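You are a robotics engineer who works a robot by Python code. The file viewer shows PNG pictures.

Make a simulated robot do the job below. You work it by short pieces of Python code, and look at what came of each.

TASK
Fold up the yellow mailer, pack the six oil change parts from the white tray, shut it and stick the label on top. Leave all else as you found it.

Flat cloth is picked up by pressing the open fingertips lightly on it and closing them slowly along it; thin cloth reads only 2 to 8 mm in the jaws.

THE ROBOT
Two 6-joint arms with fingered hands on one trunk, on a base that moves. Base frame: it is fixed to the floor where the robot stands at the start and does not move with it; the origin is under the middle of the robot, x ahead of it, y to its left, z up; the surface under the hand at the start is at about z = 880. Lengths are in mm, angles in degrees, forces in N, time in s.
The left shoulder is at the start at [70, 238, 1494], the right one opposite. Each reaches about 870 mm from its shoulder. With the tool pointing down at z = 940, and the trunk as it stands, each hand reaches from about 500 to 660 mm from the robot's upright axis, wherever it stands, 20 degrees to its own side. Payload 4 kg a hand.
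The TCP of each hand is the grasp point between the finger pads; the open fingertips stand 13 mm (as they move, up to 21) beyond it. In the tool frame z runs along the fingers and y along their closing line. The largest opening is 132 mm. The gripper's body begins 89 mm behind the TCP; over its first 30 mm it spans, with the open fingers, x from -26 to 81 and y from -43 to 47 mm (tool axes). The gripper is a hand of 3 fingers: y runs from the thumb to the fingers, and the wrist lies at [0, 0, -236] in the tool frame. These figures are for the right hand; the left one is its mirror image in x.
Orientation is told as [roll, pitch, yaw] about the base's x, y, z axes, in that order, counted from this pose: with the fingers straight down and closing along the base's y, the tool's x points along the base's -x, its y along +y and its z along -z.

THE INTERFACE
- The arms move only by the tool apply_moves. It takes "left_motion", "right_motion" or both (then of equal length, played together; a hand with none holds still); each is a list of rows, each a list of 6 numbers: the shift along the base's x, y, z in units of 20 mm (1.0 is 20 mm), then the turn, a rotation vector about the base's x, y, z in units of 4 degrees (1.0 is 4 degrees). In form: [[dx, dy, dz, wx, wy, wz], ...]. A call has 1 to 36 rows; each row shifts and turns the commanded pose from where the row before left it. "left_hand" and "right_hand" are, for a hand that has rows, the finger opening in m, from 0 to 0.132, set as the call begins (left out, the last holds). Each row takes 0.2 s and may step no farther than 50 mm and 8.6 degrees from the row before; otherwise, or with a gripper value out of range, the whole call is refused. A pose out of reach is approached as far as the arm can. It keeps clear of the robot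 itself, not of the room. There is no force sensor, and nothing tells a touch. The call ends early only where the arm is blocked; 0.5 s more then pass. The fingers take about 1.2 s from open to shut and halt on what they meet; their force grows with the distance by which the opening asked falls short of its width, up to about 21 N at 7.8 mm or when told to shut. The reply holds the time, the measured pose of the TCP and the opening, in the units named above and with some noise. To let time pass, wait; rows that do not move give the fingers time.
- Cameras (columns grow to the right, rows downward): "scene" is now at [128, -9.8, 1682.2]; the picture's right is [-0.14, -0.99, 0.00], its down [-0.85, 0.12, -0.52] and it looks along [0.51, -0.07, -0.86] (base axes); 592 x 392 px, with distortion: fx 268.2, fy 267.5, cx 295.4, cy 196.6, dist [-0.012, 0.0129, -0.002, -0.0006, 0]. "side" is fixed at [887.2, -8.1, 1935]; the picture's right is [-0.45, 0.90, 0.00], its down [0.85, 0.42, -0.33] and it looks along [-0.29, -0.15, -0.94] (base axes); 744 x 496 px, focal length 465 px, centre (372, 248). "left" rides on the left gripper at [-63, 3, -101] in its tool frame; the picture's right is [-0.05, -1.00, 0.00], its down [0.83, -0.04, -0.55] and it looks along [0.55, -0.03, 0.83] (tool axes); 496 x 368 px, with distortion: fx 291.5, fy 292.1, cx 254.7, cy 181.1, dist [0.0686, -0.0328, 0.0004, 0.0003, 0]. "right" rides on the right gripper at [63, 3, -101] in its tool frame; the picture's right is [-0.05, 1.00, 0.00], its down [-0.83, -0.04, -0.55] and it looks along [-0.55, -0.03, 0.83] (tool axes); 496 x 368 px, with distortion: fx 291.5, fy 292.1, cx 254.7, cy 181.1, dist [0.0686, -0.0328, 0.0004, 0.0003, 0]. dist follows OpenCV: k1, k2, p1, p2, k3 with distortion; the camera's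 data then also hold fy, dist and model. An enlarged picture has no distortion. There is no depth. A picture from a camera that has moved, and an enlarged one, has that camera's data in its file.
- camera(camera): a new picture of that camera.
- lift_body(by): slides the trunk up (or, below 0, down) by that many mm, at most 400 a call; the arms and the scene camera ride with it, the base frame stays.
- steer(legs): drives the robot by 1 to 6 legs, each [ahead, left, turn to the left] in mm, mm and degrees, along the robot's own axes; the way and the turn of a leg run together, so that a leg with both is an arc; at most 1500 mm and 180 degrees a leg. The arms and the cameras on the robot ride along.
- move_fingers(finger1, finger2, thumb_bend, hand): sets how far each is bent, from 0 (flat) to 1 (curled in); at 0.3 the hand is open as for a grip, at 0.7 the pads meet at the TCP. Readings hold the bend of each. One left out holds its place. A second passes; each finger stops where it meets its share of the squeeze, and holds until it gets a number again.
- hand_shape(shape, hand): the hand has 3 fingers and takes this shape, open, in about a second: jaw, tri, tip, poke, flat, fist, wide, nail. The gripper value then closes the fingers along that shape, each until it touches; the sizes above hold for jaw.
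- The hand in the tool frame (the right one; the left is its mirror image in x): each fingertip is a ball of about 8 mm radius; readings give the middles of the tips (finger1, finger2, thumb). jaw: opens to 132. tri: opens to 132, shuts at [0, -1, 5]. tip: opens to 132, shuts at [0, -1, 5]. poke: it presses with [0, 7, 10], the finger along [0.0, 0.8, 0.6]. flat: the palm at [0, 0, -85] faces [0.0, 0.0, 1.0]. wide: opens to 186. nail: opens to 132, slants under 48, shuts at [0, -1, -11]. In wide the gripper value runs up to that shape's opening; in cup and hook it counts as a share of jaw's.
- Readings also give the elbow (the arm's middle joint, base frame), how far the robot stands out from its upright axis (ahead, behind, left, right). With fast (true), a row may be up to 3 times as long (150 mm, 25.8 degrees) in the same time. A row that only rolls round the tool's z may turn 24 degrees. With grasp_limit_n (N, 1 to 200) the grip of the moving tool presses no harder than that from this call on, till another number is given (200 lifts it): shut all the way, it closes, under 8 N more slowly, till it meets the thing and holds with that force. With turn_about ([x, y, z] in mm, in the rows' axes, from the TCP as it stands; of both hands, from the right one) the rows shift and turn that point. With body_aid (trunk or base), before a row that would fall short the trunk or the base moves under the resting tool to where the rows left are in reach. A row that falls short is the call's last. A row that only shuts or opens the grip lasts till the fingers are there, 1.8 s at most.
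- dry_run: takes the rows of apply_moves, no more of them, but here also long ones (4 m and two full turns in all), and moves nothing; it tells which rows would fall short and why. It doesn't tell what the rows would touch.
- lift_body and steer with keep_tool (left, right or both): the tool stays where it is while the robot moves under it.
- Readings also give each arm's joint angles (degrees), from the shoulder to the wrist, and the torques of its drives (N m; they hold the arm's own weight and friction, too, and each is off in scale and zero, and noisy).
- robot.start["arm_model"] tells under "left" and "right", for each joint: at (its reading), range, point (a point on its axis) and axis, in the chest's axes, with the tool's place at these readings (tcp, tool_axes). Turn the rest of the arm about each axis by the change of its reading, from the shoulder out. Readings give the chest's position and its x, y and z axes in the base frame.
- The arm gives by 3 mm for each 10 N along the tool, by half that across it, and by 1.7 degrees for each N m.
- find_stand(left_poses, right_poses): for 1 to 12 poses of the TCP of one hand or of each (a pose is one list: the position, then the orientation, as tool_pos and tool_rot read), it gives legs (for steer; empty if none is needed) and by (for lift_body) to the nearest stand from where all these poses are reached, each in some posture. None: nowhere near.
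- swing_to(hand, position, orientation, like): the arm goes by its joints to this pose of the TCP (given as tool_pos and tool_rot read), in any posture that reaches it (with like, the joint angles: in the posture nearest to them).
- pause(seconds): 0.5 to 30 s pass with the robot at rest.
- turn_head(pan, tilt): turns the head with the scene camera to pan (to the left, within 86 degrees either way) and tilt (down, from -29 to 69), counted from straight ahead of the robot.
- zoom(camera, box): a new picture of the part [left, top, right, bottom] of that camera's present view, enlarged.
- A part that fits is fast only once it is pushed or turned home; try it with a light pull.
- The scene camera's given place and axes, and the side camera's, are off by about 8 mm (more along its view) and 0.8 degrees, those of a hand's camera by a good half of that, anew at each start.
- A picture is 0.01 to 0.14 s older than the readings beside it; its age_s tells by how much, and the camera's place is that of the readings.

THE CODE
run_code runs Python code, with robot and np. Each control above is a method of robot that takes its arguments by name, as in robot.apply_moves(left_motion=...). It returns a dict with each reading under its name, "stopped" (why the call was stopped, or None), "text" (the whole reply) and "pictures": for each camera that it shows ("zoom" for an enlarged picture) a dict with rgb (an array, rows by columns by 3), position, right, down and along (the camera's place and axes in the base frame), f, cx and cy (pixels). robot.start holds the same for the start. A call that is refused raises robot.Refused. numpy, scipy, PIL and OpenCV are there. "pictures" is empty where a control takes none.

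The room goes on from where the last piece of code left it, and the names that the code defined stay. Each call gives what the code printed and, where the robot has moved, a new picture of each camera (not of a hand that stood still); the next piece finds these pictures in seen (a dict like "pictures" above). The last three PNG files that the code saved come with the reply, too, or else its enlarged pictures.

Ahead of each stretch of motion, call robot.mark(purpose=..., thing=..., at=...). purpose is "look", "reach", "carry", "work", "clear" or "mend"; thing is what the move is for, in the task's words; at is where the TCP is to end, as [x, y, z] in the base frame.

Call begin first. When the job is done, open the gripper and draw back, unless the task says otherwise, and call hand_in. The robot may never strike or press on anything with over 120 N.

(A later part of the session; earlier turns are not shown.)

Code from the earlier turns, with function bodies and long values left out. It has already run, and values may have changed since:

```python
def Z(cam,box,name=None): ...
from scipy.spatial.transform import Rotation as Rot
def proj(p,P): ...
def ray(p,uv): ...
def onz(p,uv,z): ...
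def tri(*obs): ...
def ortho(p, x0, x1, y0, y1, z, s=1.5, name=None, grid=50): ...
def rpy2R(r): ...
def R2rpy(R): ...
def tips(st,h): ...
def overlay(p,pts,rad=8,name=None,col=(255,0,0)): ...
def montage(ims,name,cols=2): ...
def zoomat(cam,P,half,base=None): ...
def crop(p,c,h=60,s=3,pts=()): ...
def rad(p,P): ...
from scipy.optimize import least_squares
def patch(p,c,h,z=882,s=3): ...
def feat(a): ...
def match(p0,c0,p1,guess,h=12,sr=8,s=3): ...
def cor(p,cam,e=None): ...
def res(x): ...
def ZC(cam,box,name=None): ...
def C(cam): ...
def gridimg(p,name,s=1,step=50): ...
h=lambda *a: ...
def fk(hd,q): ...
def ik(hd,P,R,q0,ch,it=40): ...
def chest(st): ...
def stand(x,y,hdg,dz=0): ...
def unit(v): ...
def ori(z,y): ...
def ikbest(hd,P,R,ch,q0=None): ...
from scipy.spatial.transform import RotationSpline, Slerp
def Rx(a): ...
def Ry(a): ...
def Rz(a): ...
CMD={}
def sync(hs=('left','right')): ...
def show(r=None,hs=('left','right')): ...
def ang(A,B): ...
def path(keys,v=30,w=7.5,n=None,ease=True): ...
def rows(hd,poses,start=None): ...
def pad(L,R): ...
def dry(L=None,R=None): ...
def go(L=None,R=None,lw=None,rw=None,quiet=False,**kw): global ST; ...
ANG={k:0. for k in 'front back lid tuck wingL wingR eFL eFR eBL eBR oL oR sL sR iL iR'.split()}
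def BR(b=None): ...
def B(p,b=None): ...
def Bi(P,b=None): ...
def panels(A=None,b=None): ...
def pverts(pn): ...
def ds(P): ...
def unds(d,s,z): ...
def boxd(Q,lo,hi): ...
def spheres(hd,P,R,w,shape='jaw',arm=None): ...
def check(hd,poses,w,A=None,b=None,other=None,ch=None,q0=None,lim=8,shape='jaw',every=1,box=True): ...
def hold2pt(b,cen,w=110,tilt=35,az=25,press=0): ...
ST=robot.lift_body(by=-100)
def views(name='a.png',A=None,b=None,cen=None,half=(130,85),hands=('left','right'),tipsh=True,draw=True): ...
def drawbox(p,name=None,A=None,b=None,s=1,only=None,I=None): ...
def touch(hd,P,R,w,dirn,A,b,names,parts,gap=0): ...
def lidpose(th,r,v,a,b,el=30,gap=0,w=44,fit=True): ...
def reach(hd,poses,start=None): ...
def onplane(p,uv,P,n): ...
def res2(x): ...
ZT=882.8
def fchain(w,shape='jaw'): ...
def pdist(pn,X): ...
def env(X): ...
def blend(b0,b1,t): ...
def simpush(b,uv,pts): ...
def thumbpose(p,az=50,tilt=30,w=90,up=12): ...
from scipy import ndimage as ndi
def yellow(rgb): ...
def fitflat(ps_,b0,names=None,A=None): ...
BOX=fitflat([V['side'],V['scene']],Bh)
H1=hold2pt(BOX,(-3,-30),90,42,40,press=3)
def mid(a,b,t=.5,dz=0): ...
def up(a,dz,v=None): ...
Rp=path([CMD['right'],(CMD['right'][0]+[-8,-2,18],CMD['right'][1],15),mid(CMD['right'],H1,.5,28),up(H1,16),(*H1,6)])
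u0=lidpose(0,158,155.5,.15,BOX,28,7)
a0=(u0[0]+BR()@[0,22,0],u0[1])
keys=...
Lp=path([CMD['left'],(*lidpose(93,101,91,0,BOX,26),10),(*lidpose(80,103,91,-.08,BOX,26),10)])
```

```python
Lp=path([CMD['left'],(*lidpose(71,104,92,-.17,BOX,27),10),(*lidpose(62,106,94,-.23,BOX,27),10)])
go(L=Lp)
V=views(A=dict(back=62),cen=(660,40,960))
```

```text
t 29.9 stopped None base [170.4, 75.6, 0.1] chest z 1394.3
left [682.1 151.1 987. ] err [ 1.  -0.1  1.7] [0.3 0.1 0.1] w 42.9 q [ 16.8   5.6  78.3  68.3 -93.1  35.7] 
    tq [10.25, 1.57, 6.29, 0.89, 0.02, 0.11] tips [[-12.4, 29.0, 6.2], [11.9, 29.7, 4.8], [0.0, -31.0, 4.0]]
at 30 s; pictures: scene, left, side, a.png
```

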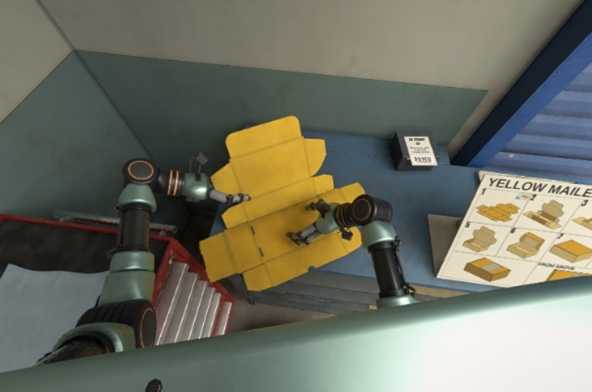

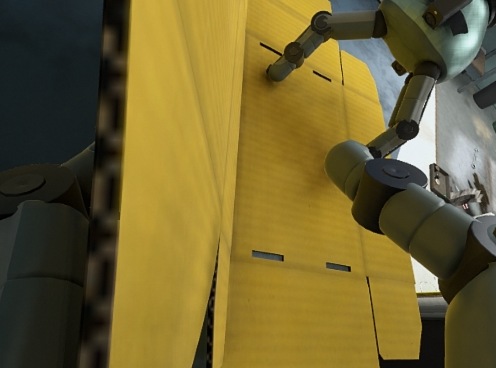

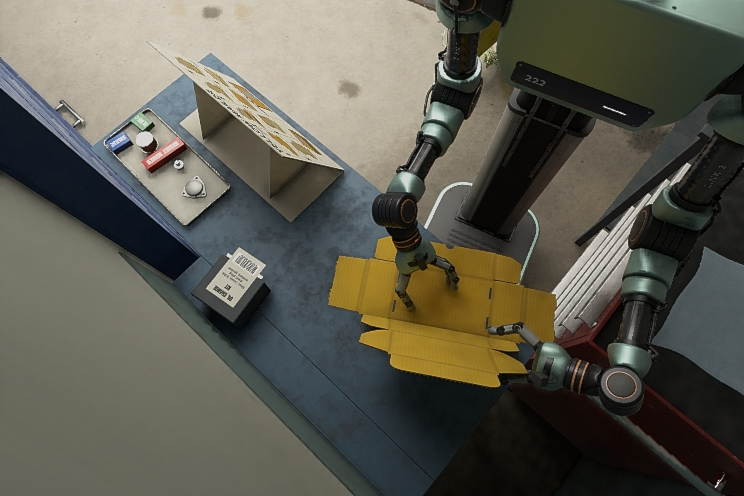

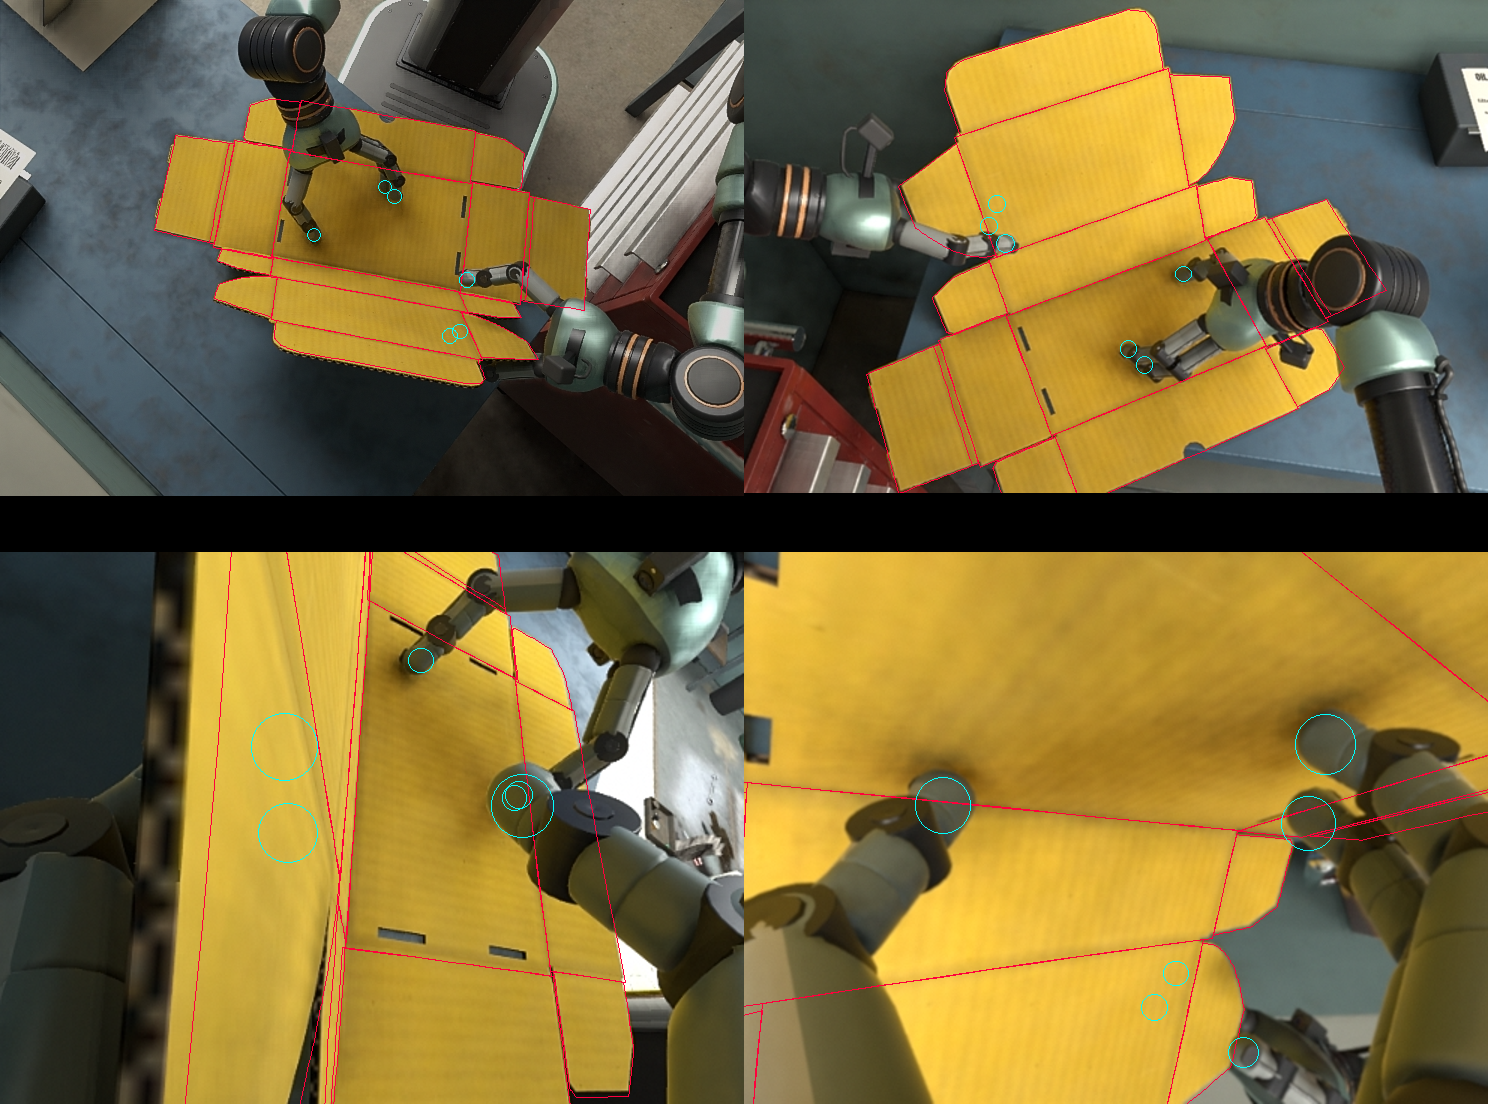

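```python
Vs={'62':V}
Lp=path([CMD['left'],(*lidpose(52,118,100,-.23,BOX,28),12),(*lidpose(42,135,112,-.2,BOX,28),12)])
print(reach('left',Lp)[:50])
go(L=Lp)
V=views(A=dict(back=42),cen=(680,40,940));Vs['42']=V
```

```text
every row is in reach
left fingertips at the last 
t 31.5 stopped None base [170.4, 75.6, 0.1] chest z 1394.2
left [724.3 175.9 988.2] err [-1.5 -0.5  1.2] [ 0.2  0.1 -0.1] w 43.2 q [ 24.4   7.8  67.8  68.9 -91.9  49.9] 
    tq [11.67, 2.05, 5.39, 0.88, 0.15, -0.02] tips [[-12.4, 29.0, 6.2], [11.9, 29.7, 4.8], [0.0, -31.0, 4.0]]
at 31 s; pictures: scene, left, side, a.png
```

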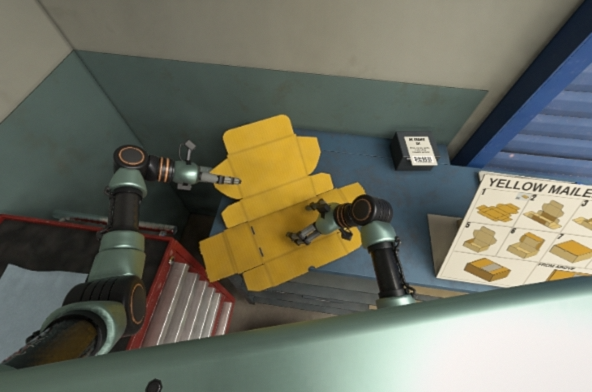

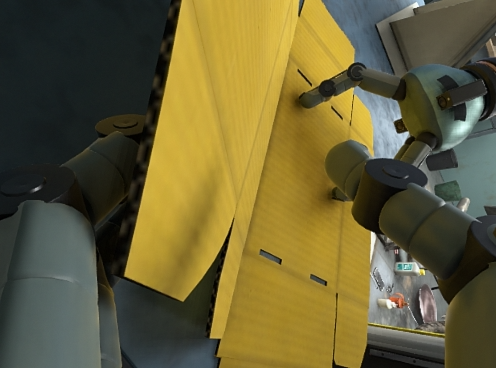

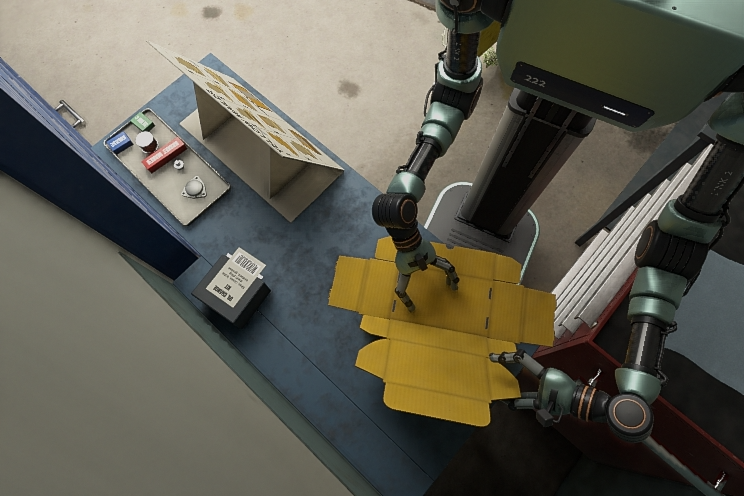

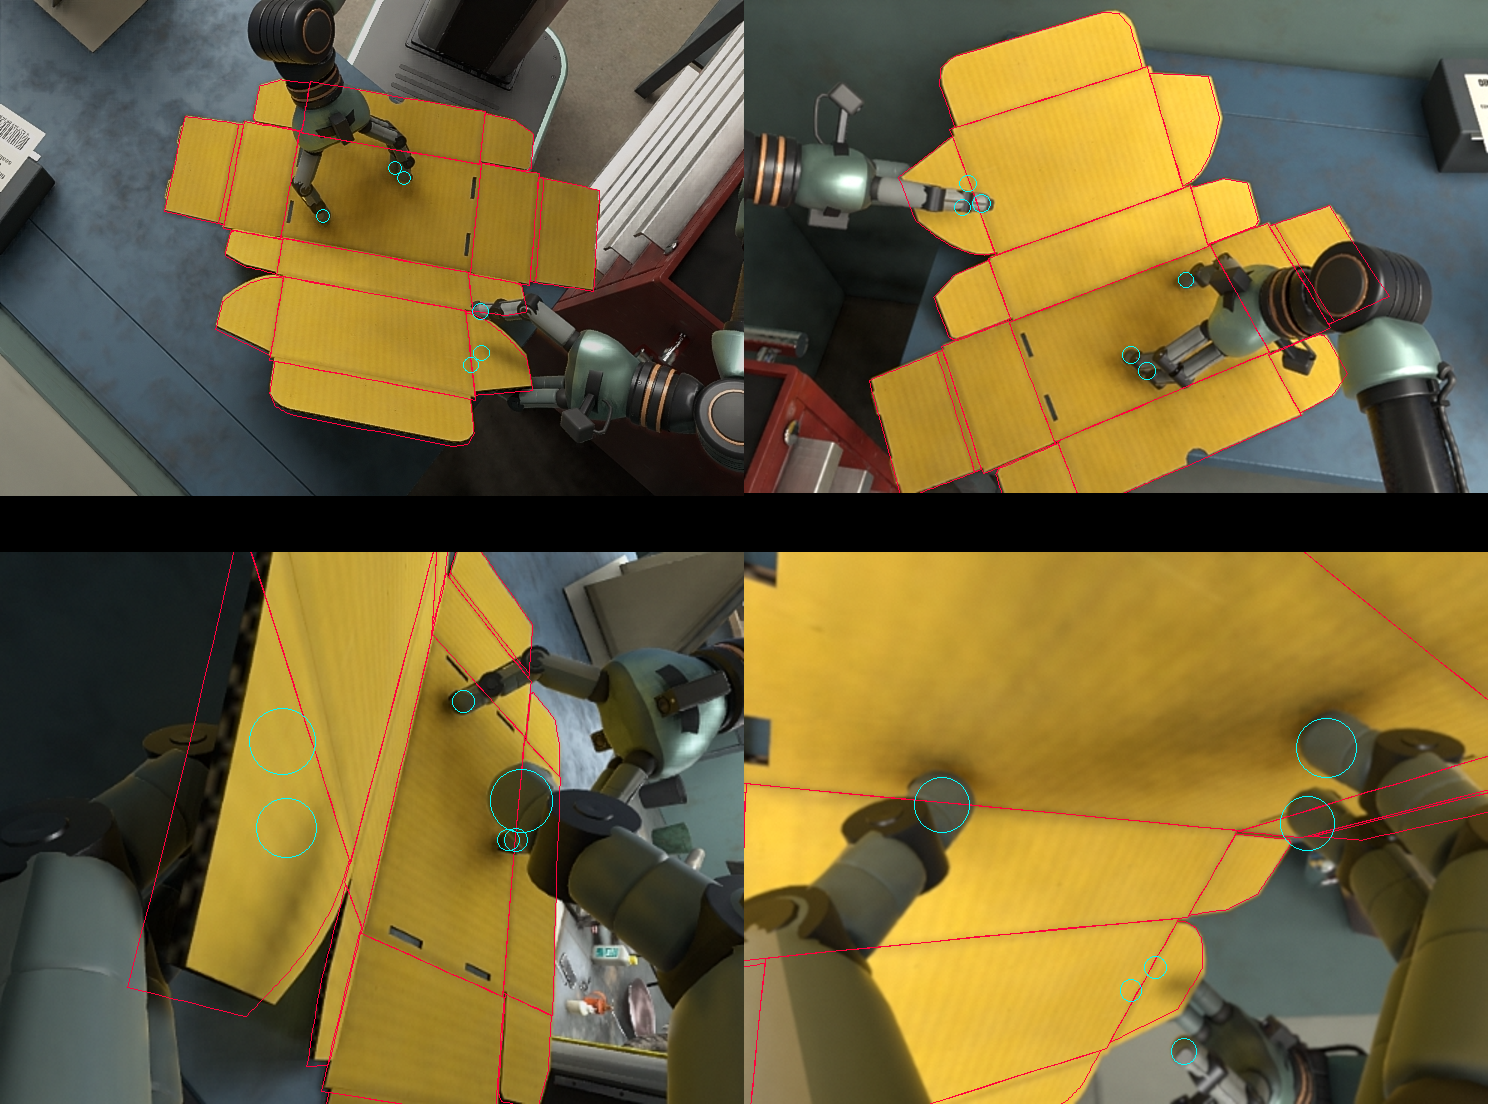

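```python
def touch(hd,P,R,w,dirn,A,b,names,parts=('f1','f2','th'),gap=0,t0=40):
    pn=panels(A,b)
    def f(t):
        N,X,r=spheres(hd,P+dirn*t,R,w);m=[i for i,n in enumerate(N) if n.startswith(parts)]
        return min((pdist(pn[k],X[m])-r[m]).min() for k in names)
    t=t0
    for _ in range(80):
        e=f(t)-gap
        if abs(e)<.1:break
        t-=e*.8
    return P+dirn*t
def holdpose(hd,uv,dirn,y=(0,1,0),press=4.5,b=None,w=0):
    b=b or BOX;R=BR(b)@ori(dirn,y);m=1 if hd=='right' else -1
    Tt=np.array([[12*m,w/2+8.5,5],[-12*m,w/2+8.5,5],[0,-w/2-9,4]])@R.T;low=Tt[Tt[:,2]<Tt[:,2].min()+2]
    return B([*uv,9.5-press],b)-[*low.mean(0)[:2],low[:,2].min()],R
def frontpose(th,r,v,dirn,gap=0,y=(0,1,0),hd='right'):
    t=np.radians(th);rh=np.array([-np.cos(t),0,np.sin(t)]);no=np.array([-np.sin(t),0,-np.cos(t)])
    R=BR()@ori(dirn,y);P=B(np.array([-67,v,-1])+rh*r)-R[:,2]*5
    return touch(hd,P,R,0,BR()@no,dict(front=th),BOX,('front',),gap=gap),R
HL=holdpose('left',(32,88),(0,-.6,-.8))
FP=[frontpose(0,60,42,(.8,.52,-.27),8),frontpose(0,60,42,(.8,.52,-.27)),frontpose(25,56,35,(.78,.52,-.33)),frontpose(55,52,20,(.72,.52,-.45)),frontpose(90,48,5,(.6,.55,-.58)),frontpose(115,48,0,(.45,.58,-.68)),frontpose(135,48,0,(.33,.6,-.73)),frontpose(170,48,0,(.25,.6,-.76))]
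check('left',[HL],0,A=dict(back=40,front=170))
check('right',FP,0,A=[dict(back=40,front=a) for a in(0,0,25,55,90,115,135,170)],other=(*HL,0))
print(Bi(FP[0][0]+np.array([[12,8,5],[-12,8,5],[0,-9,4]])@FP[0][1].T).round().tolist())
print(reach('right',FP)[:150],reach('left',[HL])[:150])
```

```text
0 [616 119 897] [ -2 -10  98  24 -87 105] IK!18 table:f1tip:0 base:f1tip:-3 front:f2:8 oL:f1:-0
0 [471  33 849] [ -36   -3   91   98  -47 -172] IK!109 table:th:-10
1 [471  33 857] [ -37   -3   93   97  -47 -172] IK!103 table:th:-10 front:f2:0
2 [473  26 888] [ -40   -3  104   85  -46 -172] IK!47 table:th:-2 front:f2tip:0
3 [492  16 916] [ -40   -2  115   65  -50 -158]  front:f2tip:0
4 [526   9 933] [ -30   -1  119   49  -64 -132]  front:f2tip:0
5 [550  11 934] [ -19   -2  117   42  -80 -118]  front:thtip:0
6 [566  15 929] [ -11   -3  111   39  -89 -111]  front:thtip:0
7 [586  20 908] [  -4   -5  102   35  -92 -109]  front:thtip:0
[[-135.0, 49.0, -46.0], [-127.0, 49.0, -23.0], [-123.0, 34.0, -37.0]]
right hand would fall short: row 1, 2, 3 (row 1: joint 6 at its end (1 is at the shoulder); short by 57.0 mm and 13.0 degrees; another posture of the  left hand would fall short: row 1 (row 1: the arm would meet the robot's body; short by 13.0 mm and 5.0 degrees; the last pose is in reach with the tr
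at 31 s; pictures: scene, side
```

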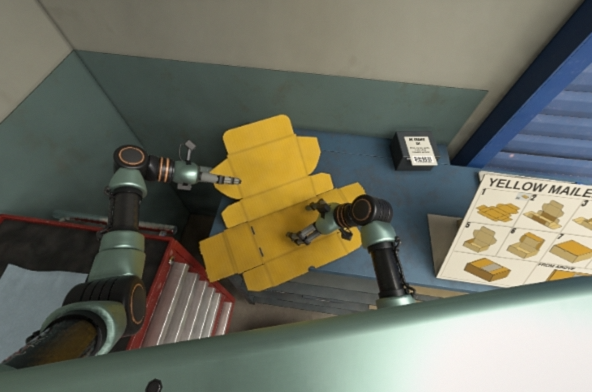

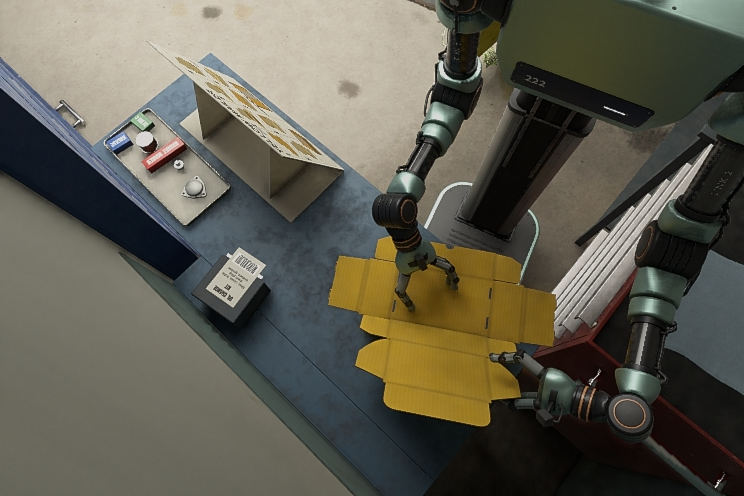

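```python
HL=holdpose('left',(36,106),(-.05,-.6,-.8))
yy=(-.3,.6,.75)
FP=[frontpose(0,60,74,(.72,.64,-.27),8,yy),frontpose(0,60,74,(.72,.64,-.27),0,yy),frontpose(25,56,60,(.73,.6,-.33),0,yy),frontpose(55,52,35,(.72,.54,-.45),0,yy),frontpose(90,48,10,(.6,.55,-.58),0,yy),frontpose(115,48,0,(.45,.58,-.68),0,yy),frontpose(135,48,0,(.33,.6,-.73),0,yy),frontpose(170,48,0,(.25,.6,-.76),0,yy)]
check('left',[HL],0,A=dict(back=40,front=170))
check('right',FP,0,A=[dict(back=40,front=a) for a in(0,0,25,55,90,115,135,170)],other=(*HL,0))
print(Bi(FP[0][0]+np.array([[12,8,5],[-12,8,5],[0,-9,4]])@FP[0][1].T).round().tolist())
print(reach('right',FP)[:150],reach('left',[HL])[:150])
```

```text
0 [616 138 898] [  0  -8  97  29 -90 108]  table:f1tip:0 base:f1tip:-3 oL:f1:-2
0 [463  63 830] [ -31   -4   84   92  -54 -164]  front:f2:8
1 [463  63 842] [ -32   -5   88   91  -54 -162]  front:f2:-0
2 [464  49 881] [ -39   -5  102   82  -52 -150]  front:f2:0
3 [485  29 914] [ -40   -5  115   64  -52 -131]  front:f2tip:0
4 [522  13 933] [ -31   -2  120   49  -65 -113]  front:f2tip:0
5 [550  11 934] [ -19   -2  116   42  -80 -108]  front:f2tip:0
6 [566  15 929] [ -11   -3  111   39  -89 -109]  front:thtip:0
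7 [586  20 908] [  -4   -5  102   35  -92 -112]  front:thtip:0
[[-137.0, 84.0, -56.0], [-122.0, 73.0, -41.0], [-125.0, 68.0, -60.0]]
every row is in reach
right fingertips at the last pose, as now bent (base frame): [[550.0, 57.0, 930.0], [572.0, 64.0, 938.0], [608.0, -16.0, 876.0]] every row is in reach
left fingertips at the last pose, as now bent (base frame): [[620.0, 160.0, 875.0], [597.0, 154.0, 877.0], [623.0, 111.0, 914.0]
at 31 s; pictures: scene, side
```

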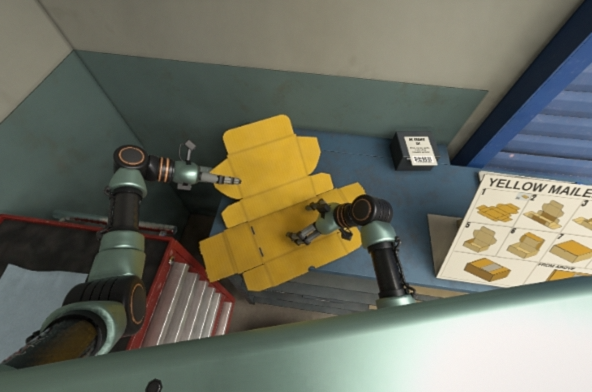

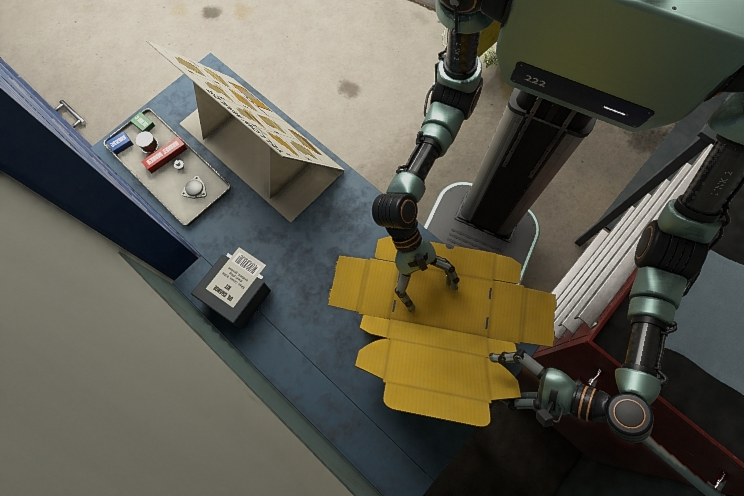

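```python
k3=lidpose(20,153,155,.05,BOX,28)
Lp=path([CMD['left'],(*lidpose(30,148,135,-.07,BOX,28),14),(*k3,14),(k3[0]+BR()@[-4,48,2],k3[1],14)])
print(reach('left',Lp)[:50])
robot.mark(purpose='clear',thing='yellow mailer',at=Lp[-1][0].tolist())
go(L=Lp)
V=views(A=dict(back=20),cen=(700,40,920));Vs['free1']=V
```

```text
every row is in reach
left fingertips at the last 
t 33.8 stopped None base [170.4, 75.6, 0.1] chest z 1393.8
left [747.8 269.5 953. ] err [-0.5  0.7 -1.2] [-0.   0.  -0.4] w 43.3 q [ 19.7  17.7  64.8  79.  -78.5  68.6] 
    tq [11.72, 4.24, 5.47, 0.73, 0.04, -0.01] tips [[-12.4, 29.0, 6.2], [11.9, 29.7, 4.8], [0.0, -31.0, 4.0]]
at 34 s; pictures: scene, left, side, a.png
```

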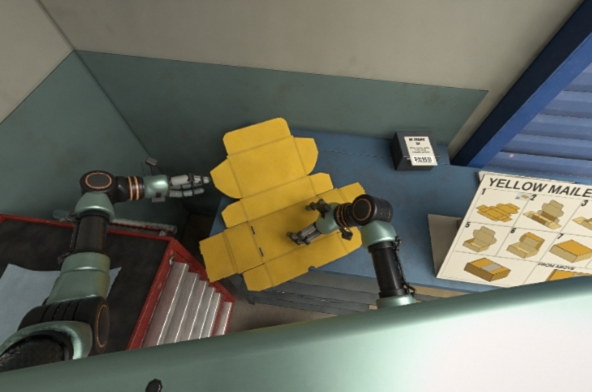

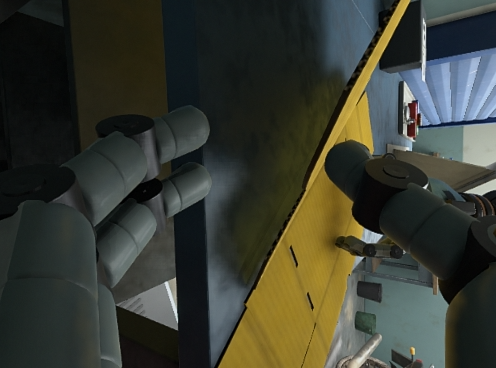

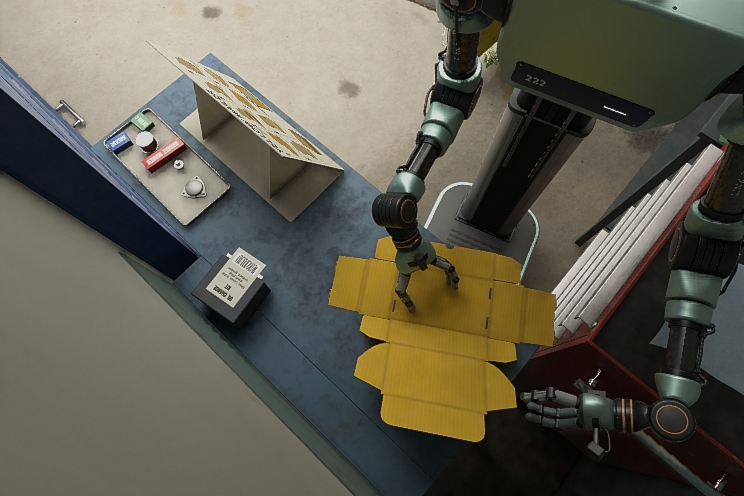

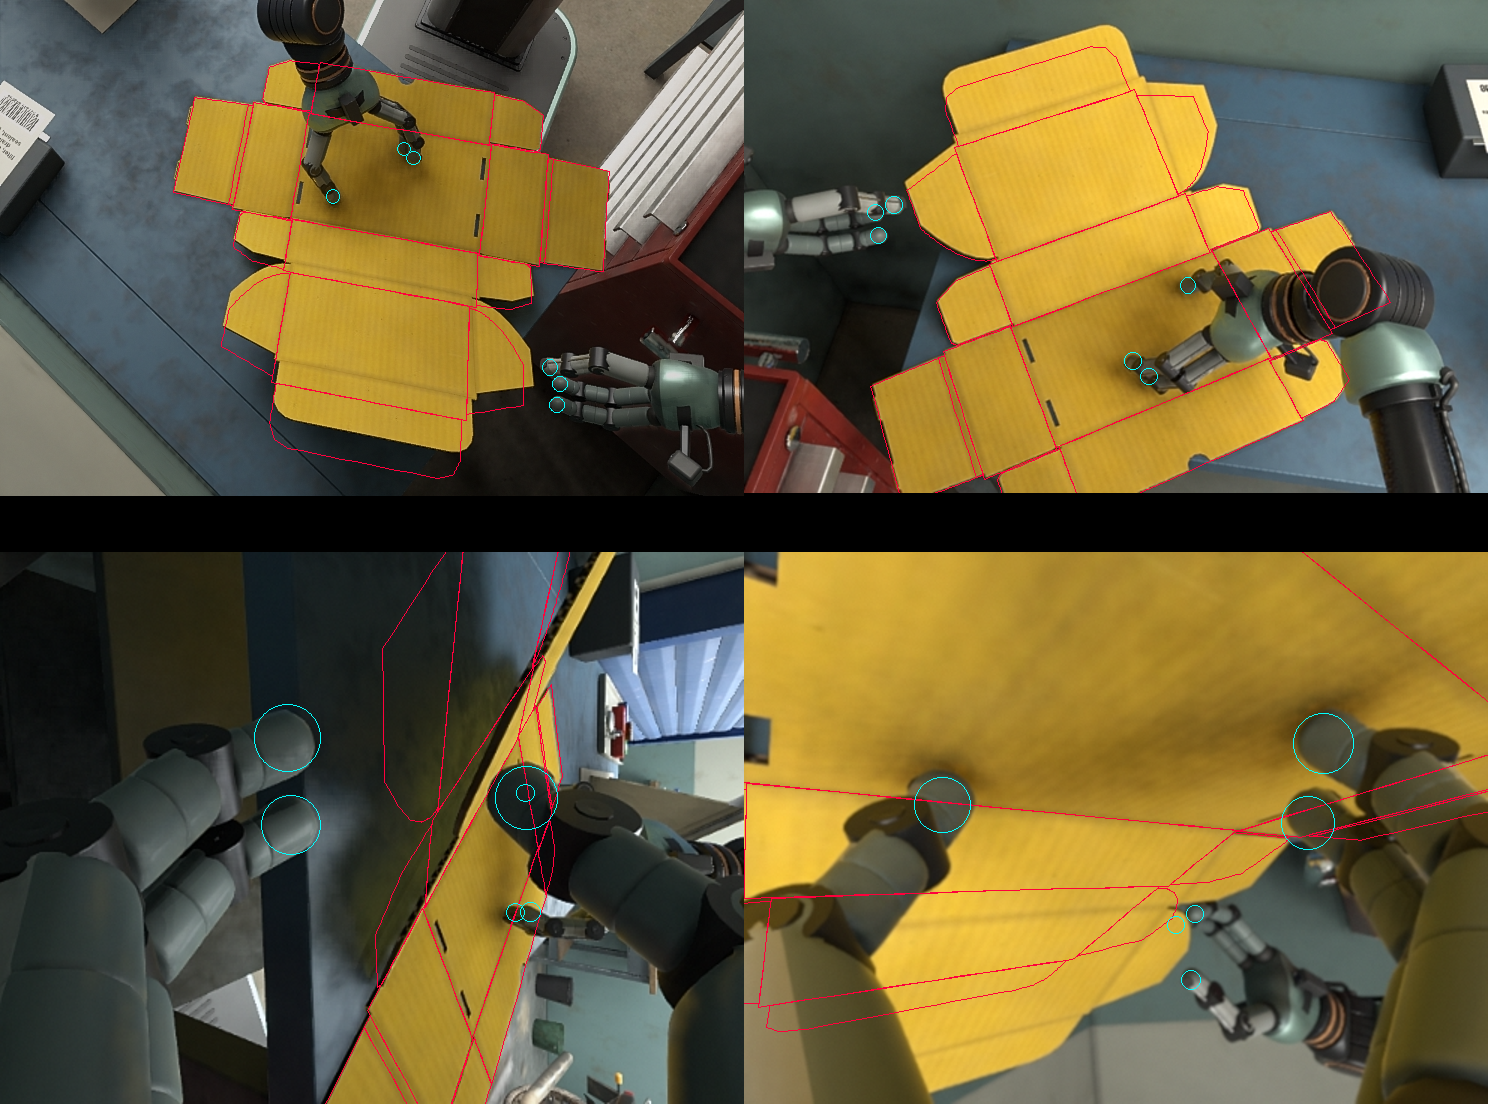

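```python
_pn0=panels({k:0 for k in ANG},dict(c=np.zeros(3),yaw=0));OUT={}
for n,q in _pn0.items():
    Vv=pverts(q);cen=Vv.mean(0);E=[]
    for a_,b_ in zip(Vv,np.roll(Vv,-1,0)):
        L=np.linalg.norm(b_-a_)
        for t in np.arange(3,L-2,4):
            X=a_+(b_-a_)*t/L;o=unit(np.cross(b_-a_,q[0][1][:,2]));o*=np.sign(o@(X-cen))
            if min(pdist(z,(X+o*2)[None])[0] for z in _pn0.values())>-1.0: E.append((X-q[0][0])@q[0][1])
    OUT[n]=np.array(E).reshape(-1,3)
def fitang(ps_,A0,free,names,pose=False,b0=None,scales=(4,2,1)):
    b0=b0 or BOX;data=[]
    for p in ps_:
        m=ndi.gaussian_filter(yellow(p['rgb']),.7)>.13
        data.append((p,ndi.distance_transform_edt(~m)-ndi.distance_transform_edt(m)+np.where(m,.5,-.5)))
    def unpack(x):
        A=dict(A0,**dict(zip(free,x)));b=dict(c=np.array([x[-3],x[-2],ZT]),yaw=x[-1]) if pose else b0;return A,b
    def r(x):
        pn=panels(*unpack(x));X=np.vstack([pn[n][0][0]+OUT[n]@pn[n][0][1].T for n in names]);o=[]
        for p,sd in data:
            uv=proj(p,X);o.append(ndi.map_coordinates(sd,uv[:,::-1].T,order=1,cval=50)*np.linalg.norm(X-p['position'],axis=1)/p['f'])
        return np.concatenate(o)
    x=np.array([dict(ANG,**A0)[k] for k in free]+([*b0['c'][:2],b0['yaw']] if pose else []),float)
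    for fs in scales: s_=least_squares(r,x,loss='cauchy',f_scale=fs);x=s_.x
    print(dict(zip(free,x.round(1).tolist())),x[-3:] if pose else '','inliers',(abs(s_.fun)<1.5).mean().round(2));return unpack(x)
for k,a0 in(('62',62),('42',42),('free1',35)):
    A,_=fitang([Vs[k]['side'],Vs[k]['scene']],dict(back=a0),['back','lid','tuck'],['lid','tuck','wingR','eBR','eBL'])
V=views(A=A,cen=(700,40,920))
```

```text
{'back': 60.0, 'lid': 1.7, 'tuck': -0.7}  inliers 0.65
{'back': 45.6, 'lid': -3.7, 'tuck': 0.3}  inliers 0.68
{'back': 33.3, 'lid': 0.6, 'tuck': -2.2}  inliers 0.62
at 34 s; pictures: a.png
```

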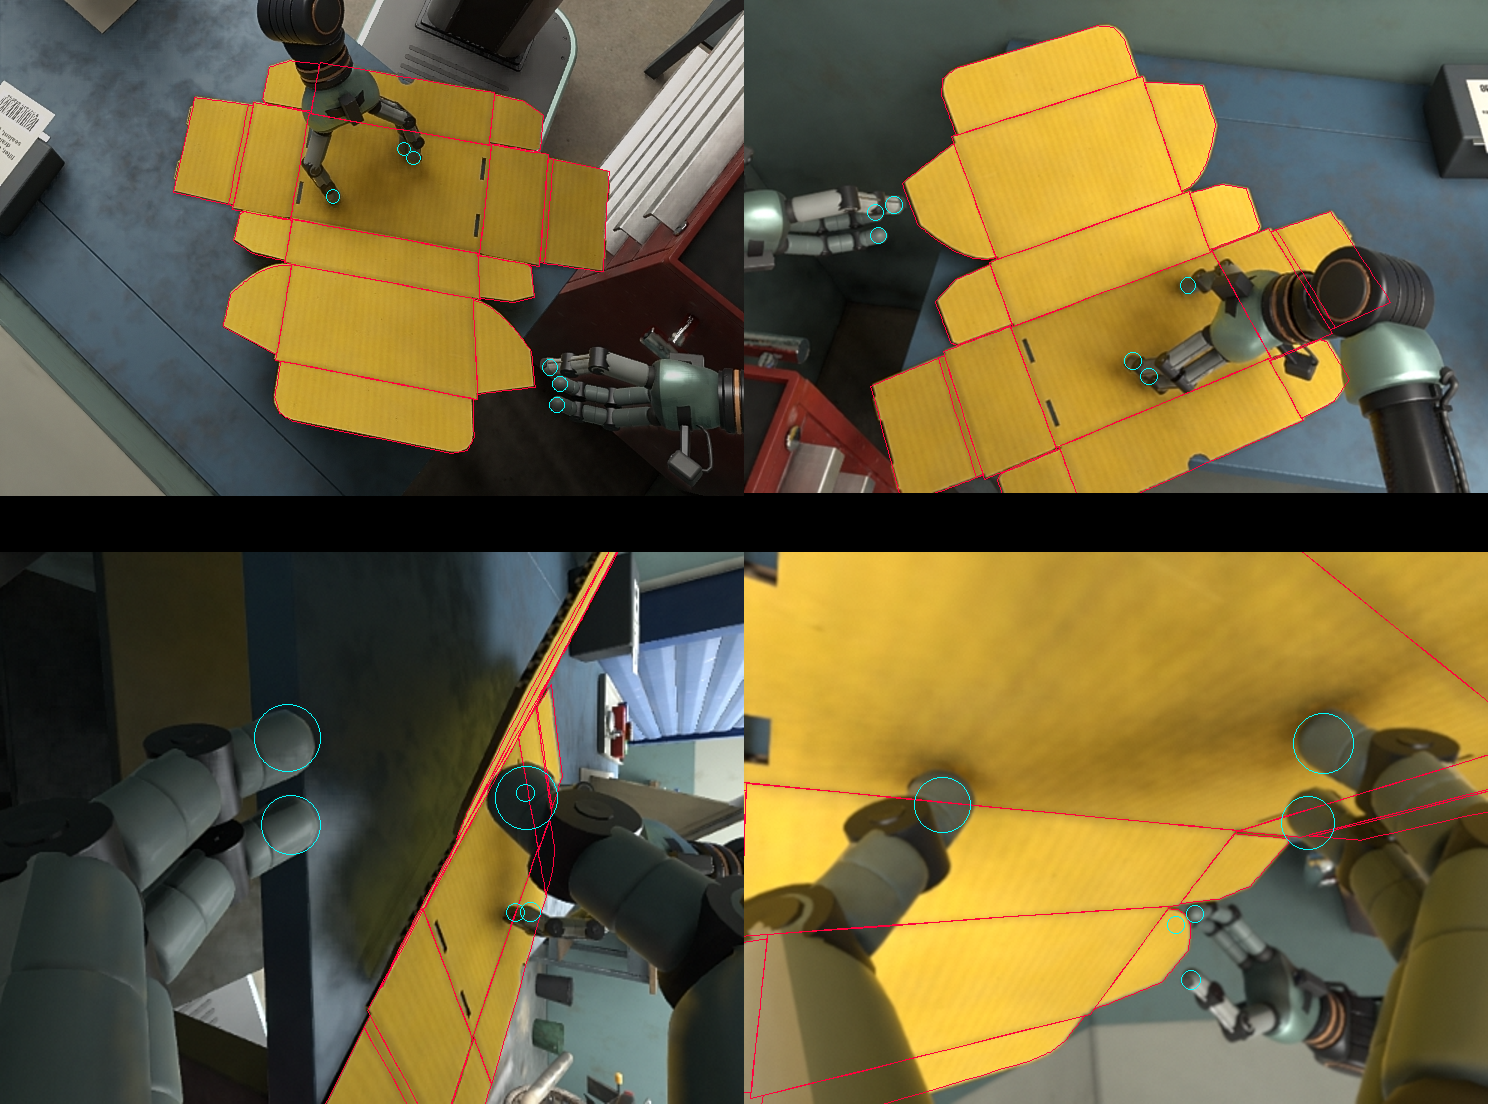

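```python
ANG['back']=33.5
def rmid(a,b,t): return Slerp([0,1],Rot.from_matrix([a,b]))(t).as_matrix()
Lp=path([CMD['left'],(B([85,205,62]),rmid(CMD['left'][1],HL[1],.6)),up(HL,20),(*HL,7)],v=25)
f0=frontpose(0,56,74,(.72,.64,-.27),7,yy)
Rp=path([CMD['right'],(CMD['right'][0]+[-8,0,20],CMD['right'][1],12),(B([-110,15,45]),rmid(CMD['right'][1],f0[1],.55)),(f0[0]+BR()@[-48,-8,40],rmid(CMD['right'][1],f0[1],.9)),(f0[0]+BR()@[-30,-4,2],f0[1],20),(*f0,12)],v=28)
n=len(Rp);print(len(Lp),n)
check('left',Lp,[44]*2+[0]*40,every=2);check('right',Rp,[90,75,55,35,15]+[0]*40,other=[(*p,0) for p in Lp]);print(reach('left',Lp)[:100],reach('right',Rp)[:100])
```

```text
14 16
0 [732 269 954] [ 17  18  69  78 -78  73]  
2 [675 263 951] [  6  20  87  72 -78  88]  
4 [639 253 946] [  1  19  97  64 -81  99]  chest:f2:15
6 [626 219 938] [  0  11 101  53 -86 106]  chest:palm:19
8 [618 158 927] [  0  -3 101  36 -91 108]  
10 [616 138 914] [  1  -8  99  28 -92 109]  
12 [616 138 901] [  1  -8  97  29 -90 108]  table:f1tip:4 base:f1tip:0 oL:f1:2
13 [616 138 898] [  1  -8  96  29 -90 108]  table:f1tip:0 base:f1tip:-3 oL:f1:-2
0 [614   1 902] [  -9   -4  105   33  -76 -147]  table:thtip:6 base:thtip:3
1 [609   1 912] [ -10   -4  108   32  -78 -146]  
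2 [600   1 918] [ -12   -3  109   36  -77 -143]  
3 [577   3 922] [ -16   -1  112   43  -74 -140]  
4 [547   7 925] [ -22    1  114   50  -70 -138]  
5 [517  11 927] [ -29    2  116   56  -65 -137]  
6 [492  16 927] [ -34    3  117   63  -61 -139]  
7 [466  24 917] [ -38    1  115   69  -58 -143]  
8 [442  32 898] [ -41    0  110   76  -55 -150]  
9 [426  40 878] [ -42   -1  103   83  -54 -157]  
10 [424  46 859] [ -40   -2   97   89  -54 -161]  
11 [432  49 838] [ -36   -3   90   93  -54 -165]  
12 [441  53 830] [ -34   -3   85   95  -54 -166]  
13 [450  57 828] [ -32   -4   85   94  -54 -165]  
14 [461  62 828] [ -31   -4   84   93  -54 -164]  
15 [467  64 828] [ -30   -4   83   92  -54 -164]  front:f2:7
every row is in reach
left fingertips at the last pose, as now bent (base frame): [[620.0, 160.0, 87 every row is in reach
right fingertips at the last pose, as now bent (base frame): [[437.0, 99.0, 85
at 34 s; pictures: scene, side
```

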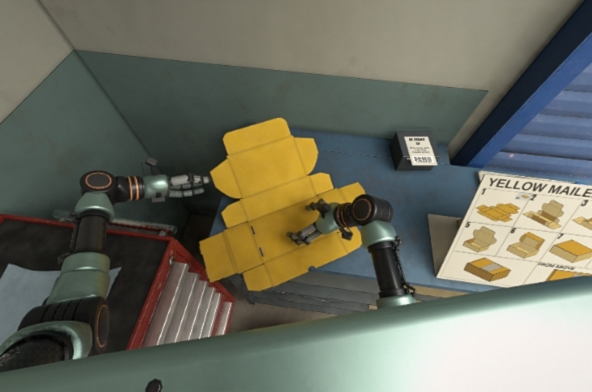

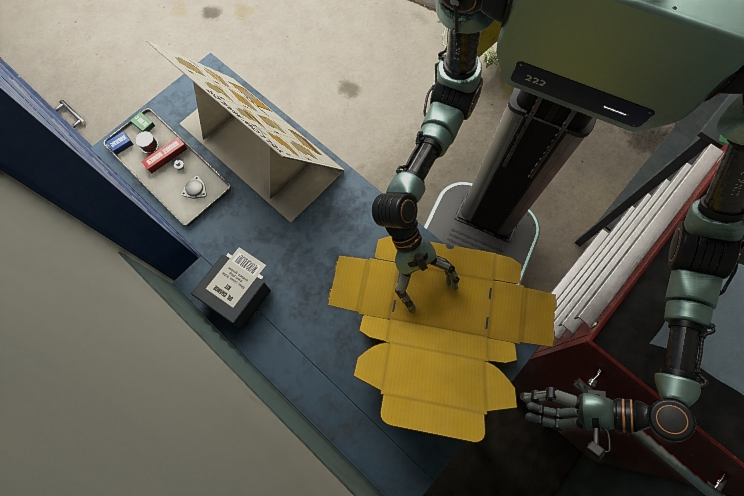

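```python
Lp=path([CMD['left'],(B([110,185,76]),rmid(CMD['left'][1],HL[1],.55)),up(HL,24),(*HL,7)],v=22)
check('left',Lp,[44]*2+[0]*40,every=2)
robot.mark(purpose='reach',thing='yellow mailer',at=f0[0].tolist())
go(Lp,Rp,lw=0,rw=0)
print(Bi(tips(ST,'left')),Bi(tips(ST,'right')))
V=views(cen=(590,40,900))
```

```text
0 [736 267 956] [ 18  18  69  77 -78  73]  
2 [691 253 959] [  9  18  86  69 -80  90]  
4 [660 232 958] [  5  14  96  59 -85 102]  
6 [635 189 948] [  2   5 101  46 -90 107]  
8 [619 145 930] [  1  -6 101  32 -93 109]  
10 [616 138 915] [  1  -8  99  28 -93 109]  
12 [616 138 901] [  1  -8  97  29 -90 108]  table:f1tip:4 base:f1tip:0 oL:f1:2
13 [616 138 898] [  1  -8  96  29 -90 108]  table:f1tip:0 base:f1tip:-3 oL:f1:-2
t 37.6 stopped None base [170.4, 75.6, 0.1] chest z 1393.0
left [616.2 135.5 897.9] err [ 0.2 -2.4  0.3] [ 0.1  0.2 -0.1] w 0.0 q [  0.3  -8.   97.   28.4 -90.5 108. ] 
    tq [7.25, -1.22, 6.4, 0.4, 0.12, 0.04] tips [[-12.9, 1.4, 3.9], [11.6, 2.1, 3.5], [0.6, -1.4, 1.7]]
right [465.5  64.2 826.6] err [-1.6  0.  -1.2] [-0.1 -0.  -0.1] w 0.0 q [ -30.8   -4.6   83.9   92.6  -53.7 -164.8] 
    tq [-2.04, -2.8, 5.69, 0.5, -0.54, -0.05] tips [[12.7, 3.6, 3.7], [-12.2, 3.3, 3.7], [-0.2, -3.8, 3.2]]
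[[48.7 98.6 10.3]
 [24.2 99.5 11.8]
 [35.4 97.7 14.6]] [[-134.6   81.6  -62.4]
 [-118.6   70.1  -47.2]
 [-124.7   70.8  -59.7]]
at 38 s; pictures: scene, right, left, side, a.png
```

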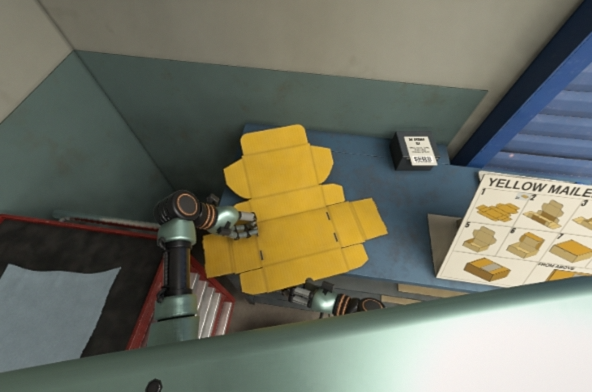

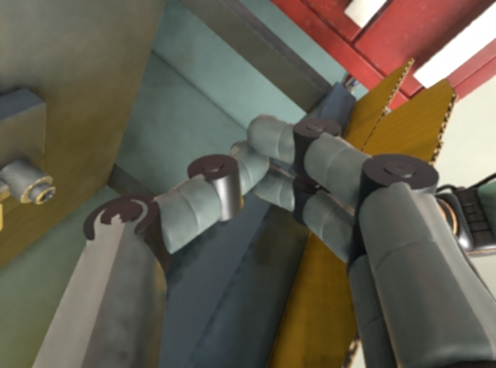

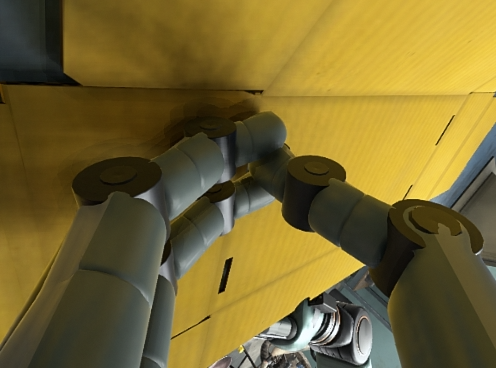

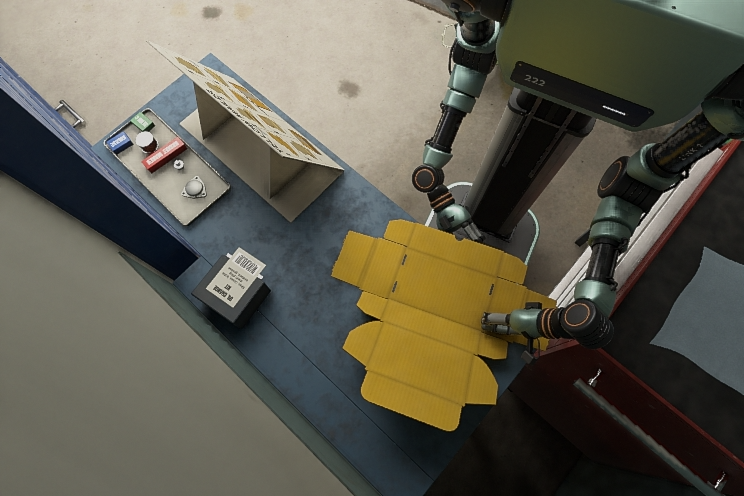

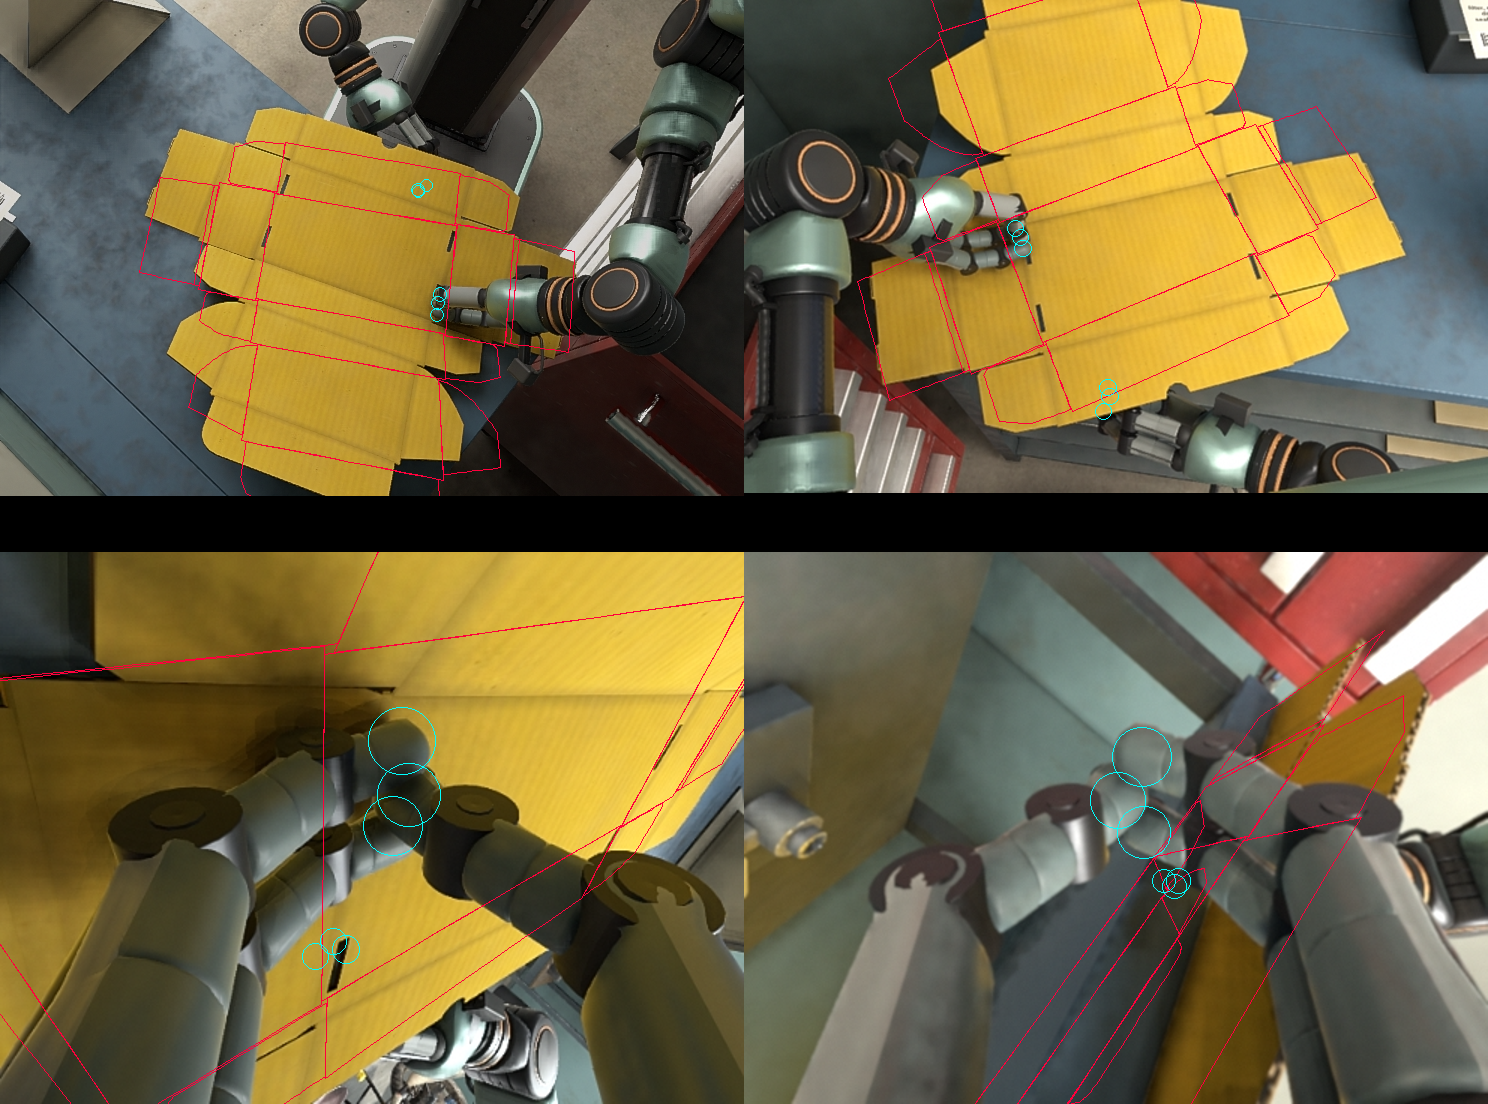

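```python
V=views(cen=(660,10,900),half=(150,100))
A,b=fitang([V['side'],V['scene']],dict(back=33.5),['back'],['lid','tuck','wingR','wingL','eBR','front','eFL','eFR','oR','iR','iL'],pose=True,b0=dict(c=np.array([577,15,ZT]),yaw=5.),scales=(15,8,4,2,1))
BOX=b;ANG.update(A)
V=views(cen=(630,10,900),half=(150,100));print(Bi(tips(ST,'left')),Bi(tips(ST,'right')),ds(pverts(panels()['base'])))
```

```text
{'back': 29.2} [581.7  18.8   6.4] inliers 0.56
[[ 59.8 112.9  10.3]
 [ 35.6 109.9  11.8]
 [ 46.9 110.   14.6]] [[-118.4   67.3  -62.4]
 [-100.9   58.4  -47.2]
 [-107.    58.2  -59.7]] [[ 68.4 377.1 881.8]
 [192.4 326.4 881.8]
 [106.4 116.3 881.8]
 [-17.7 167.1 881.8]]
at 38 s; pictures: a.png
```

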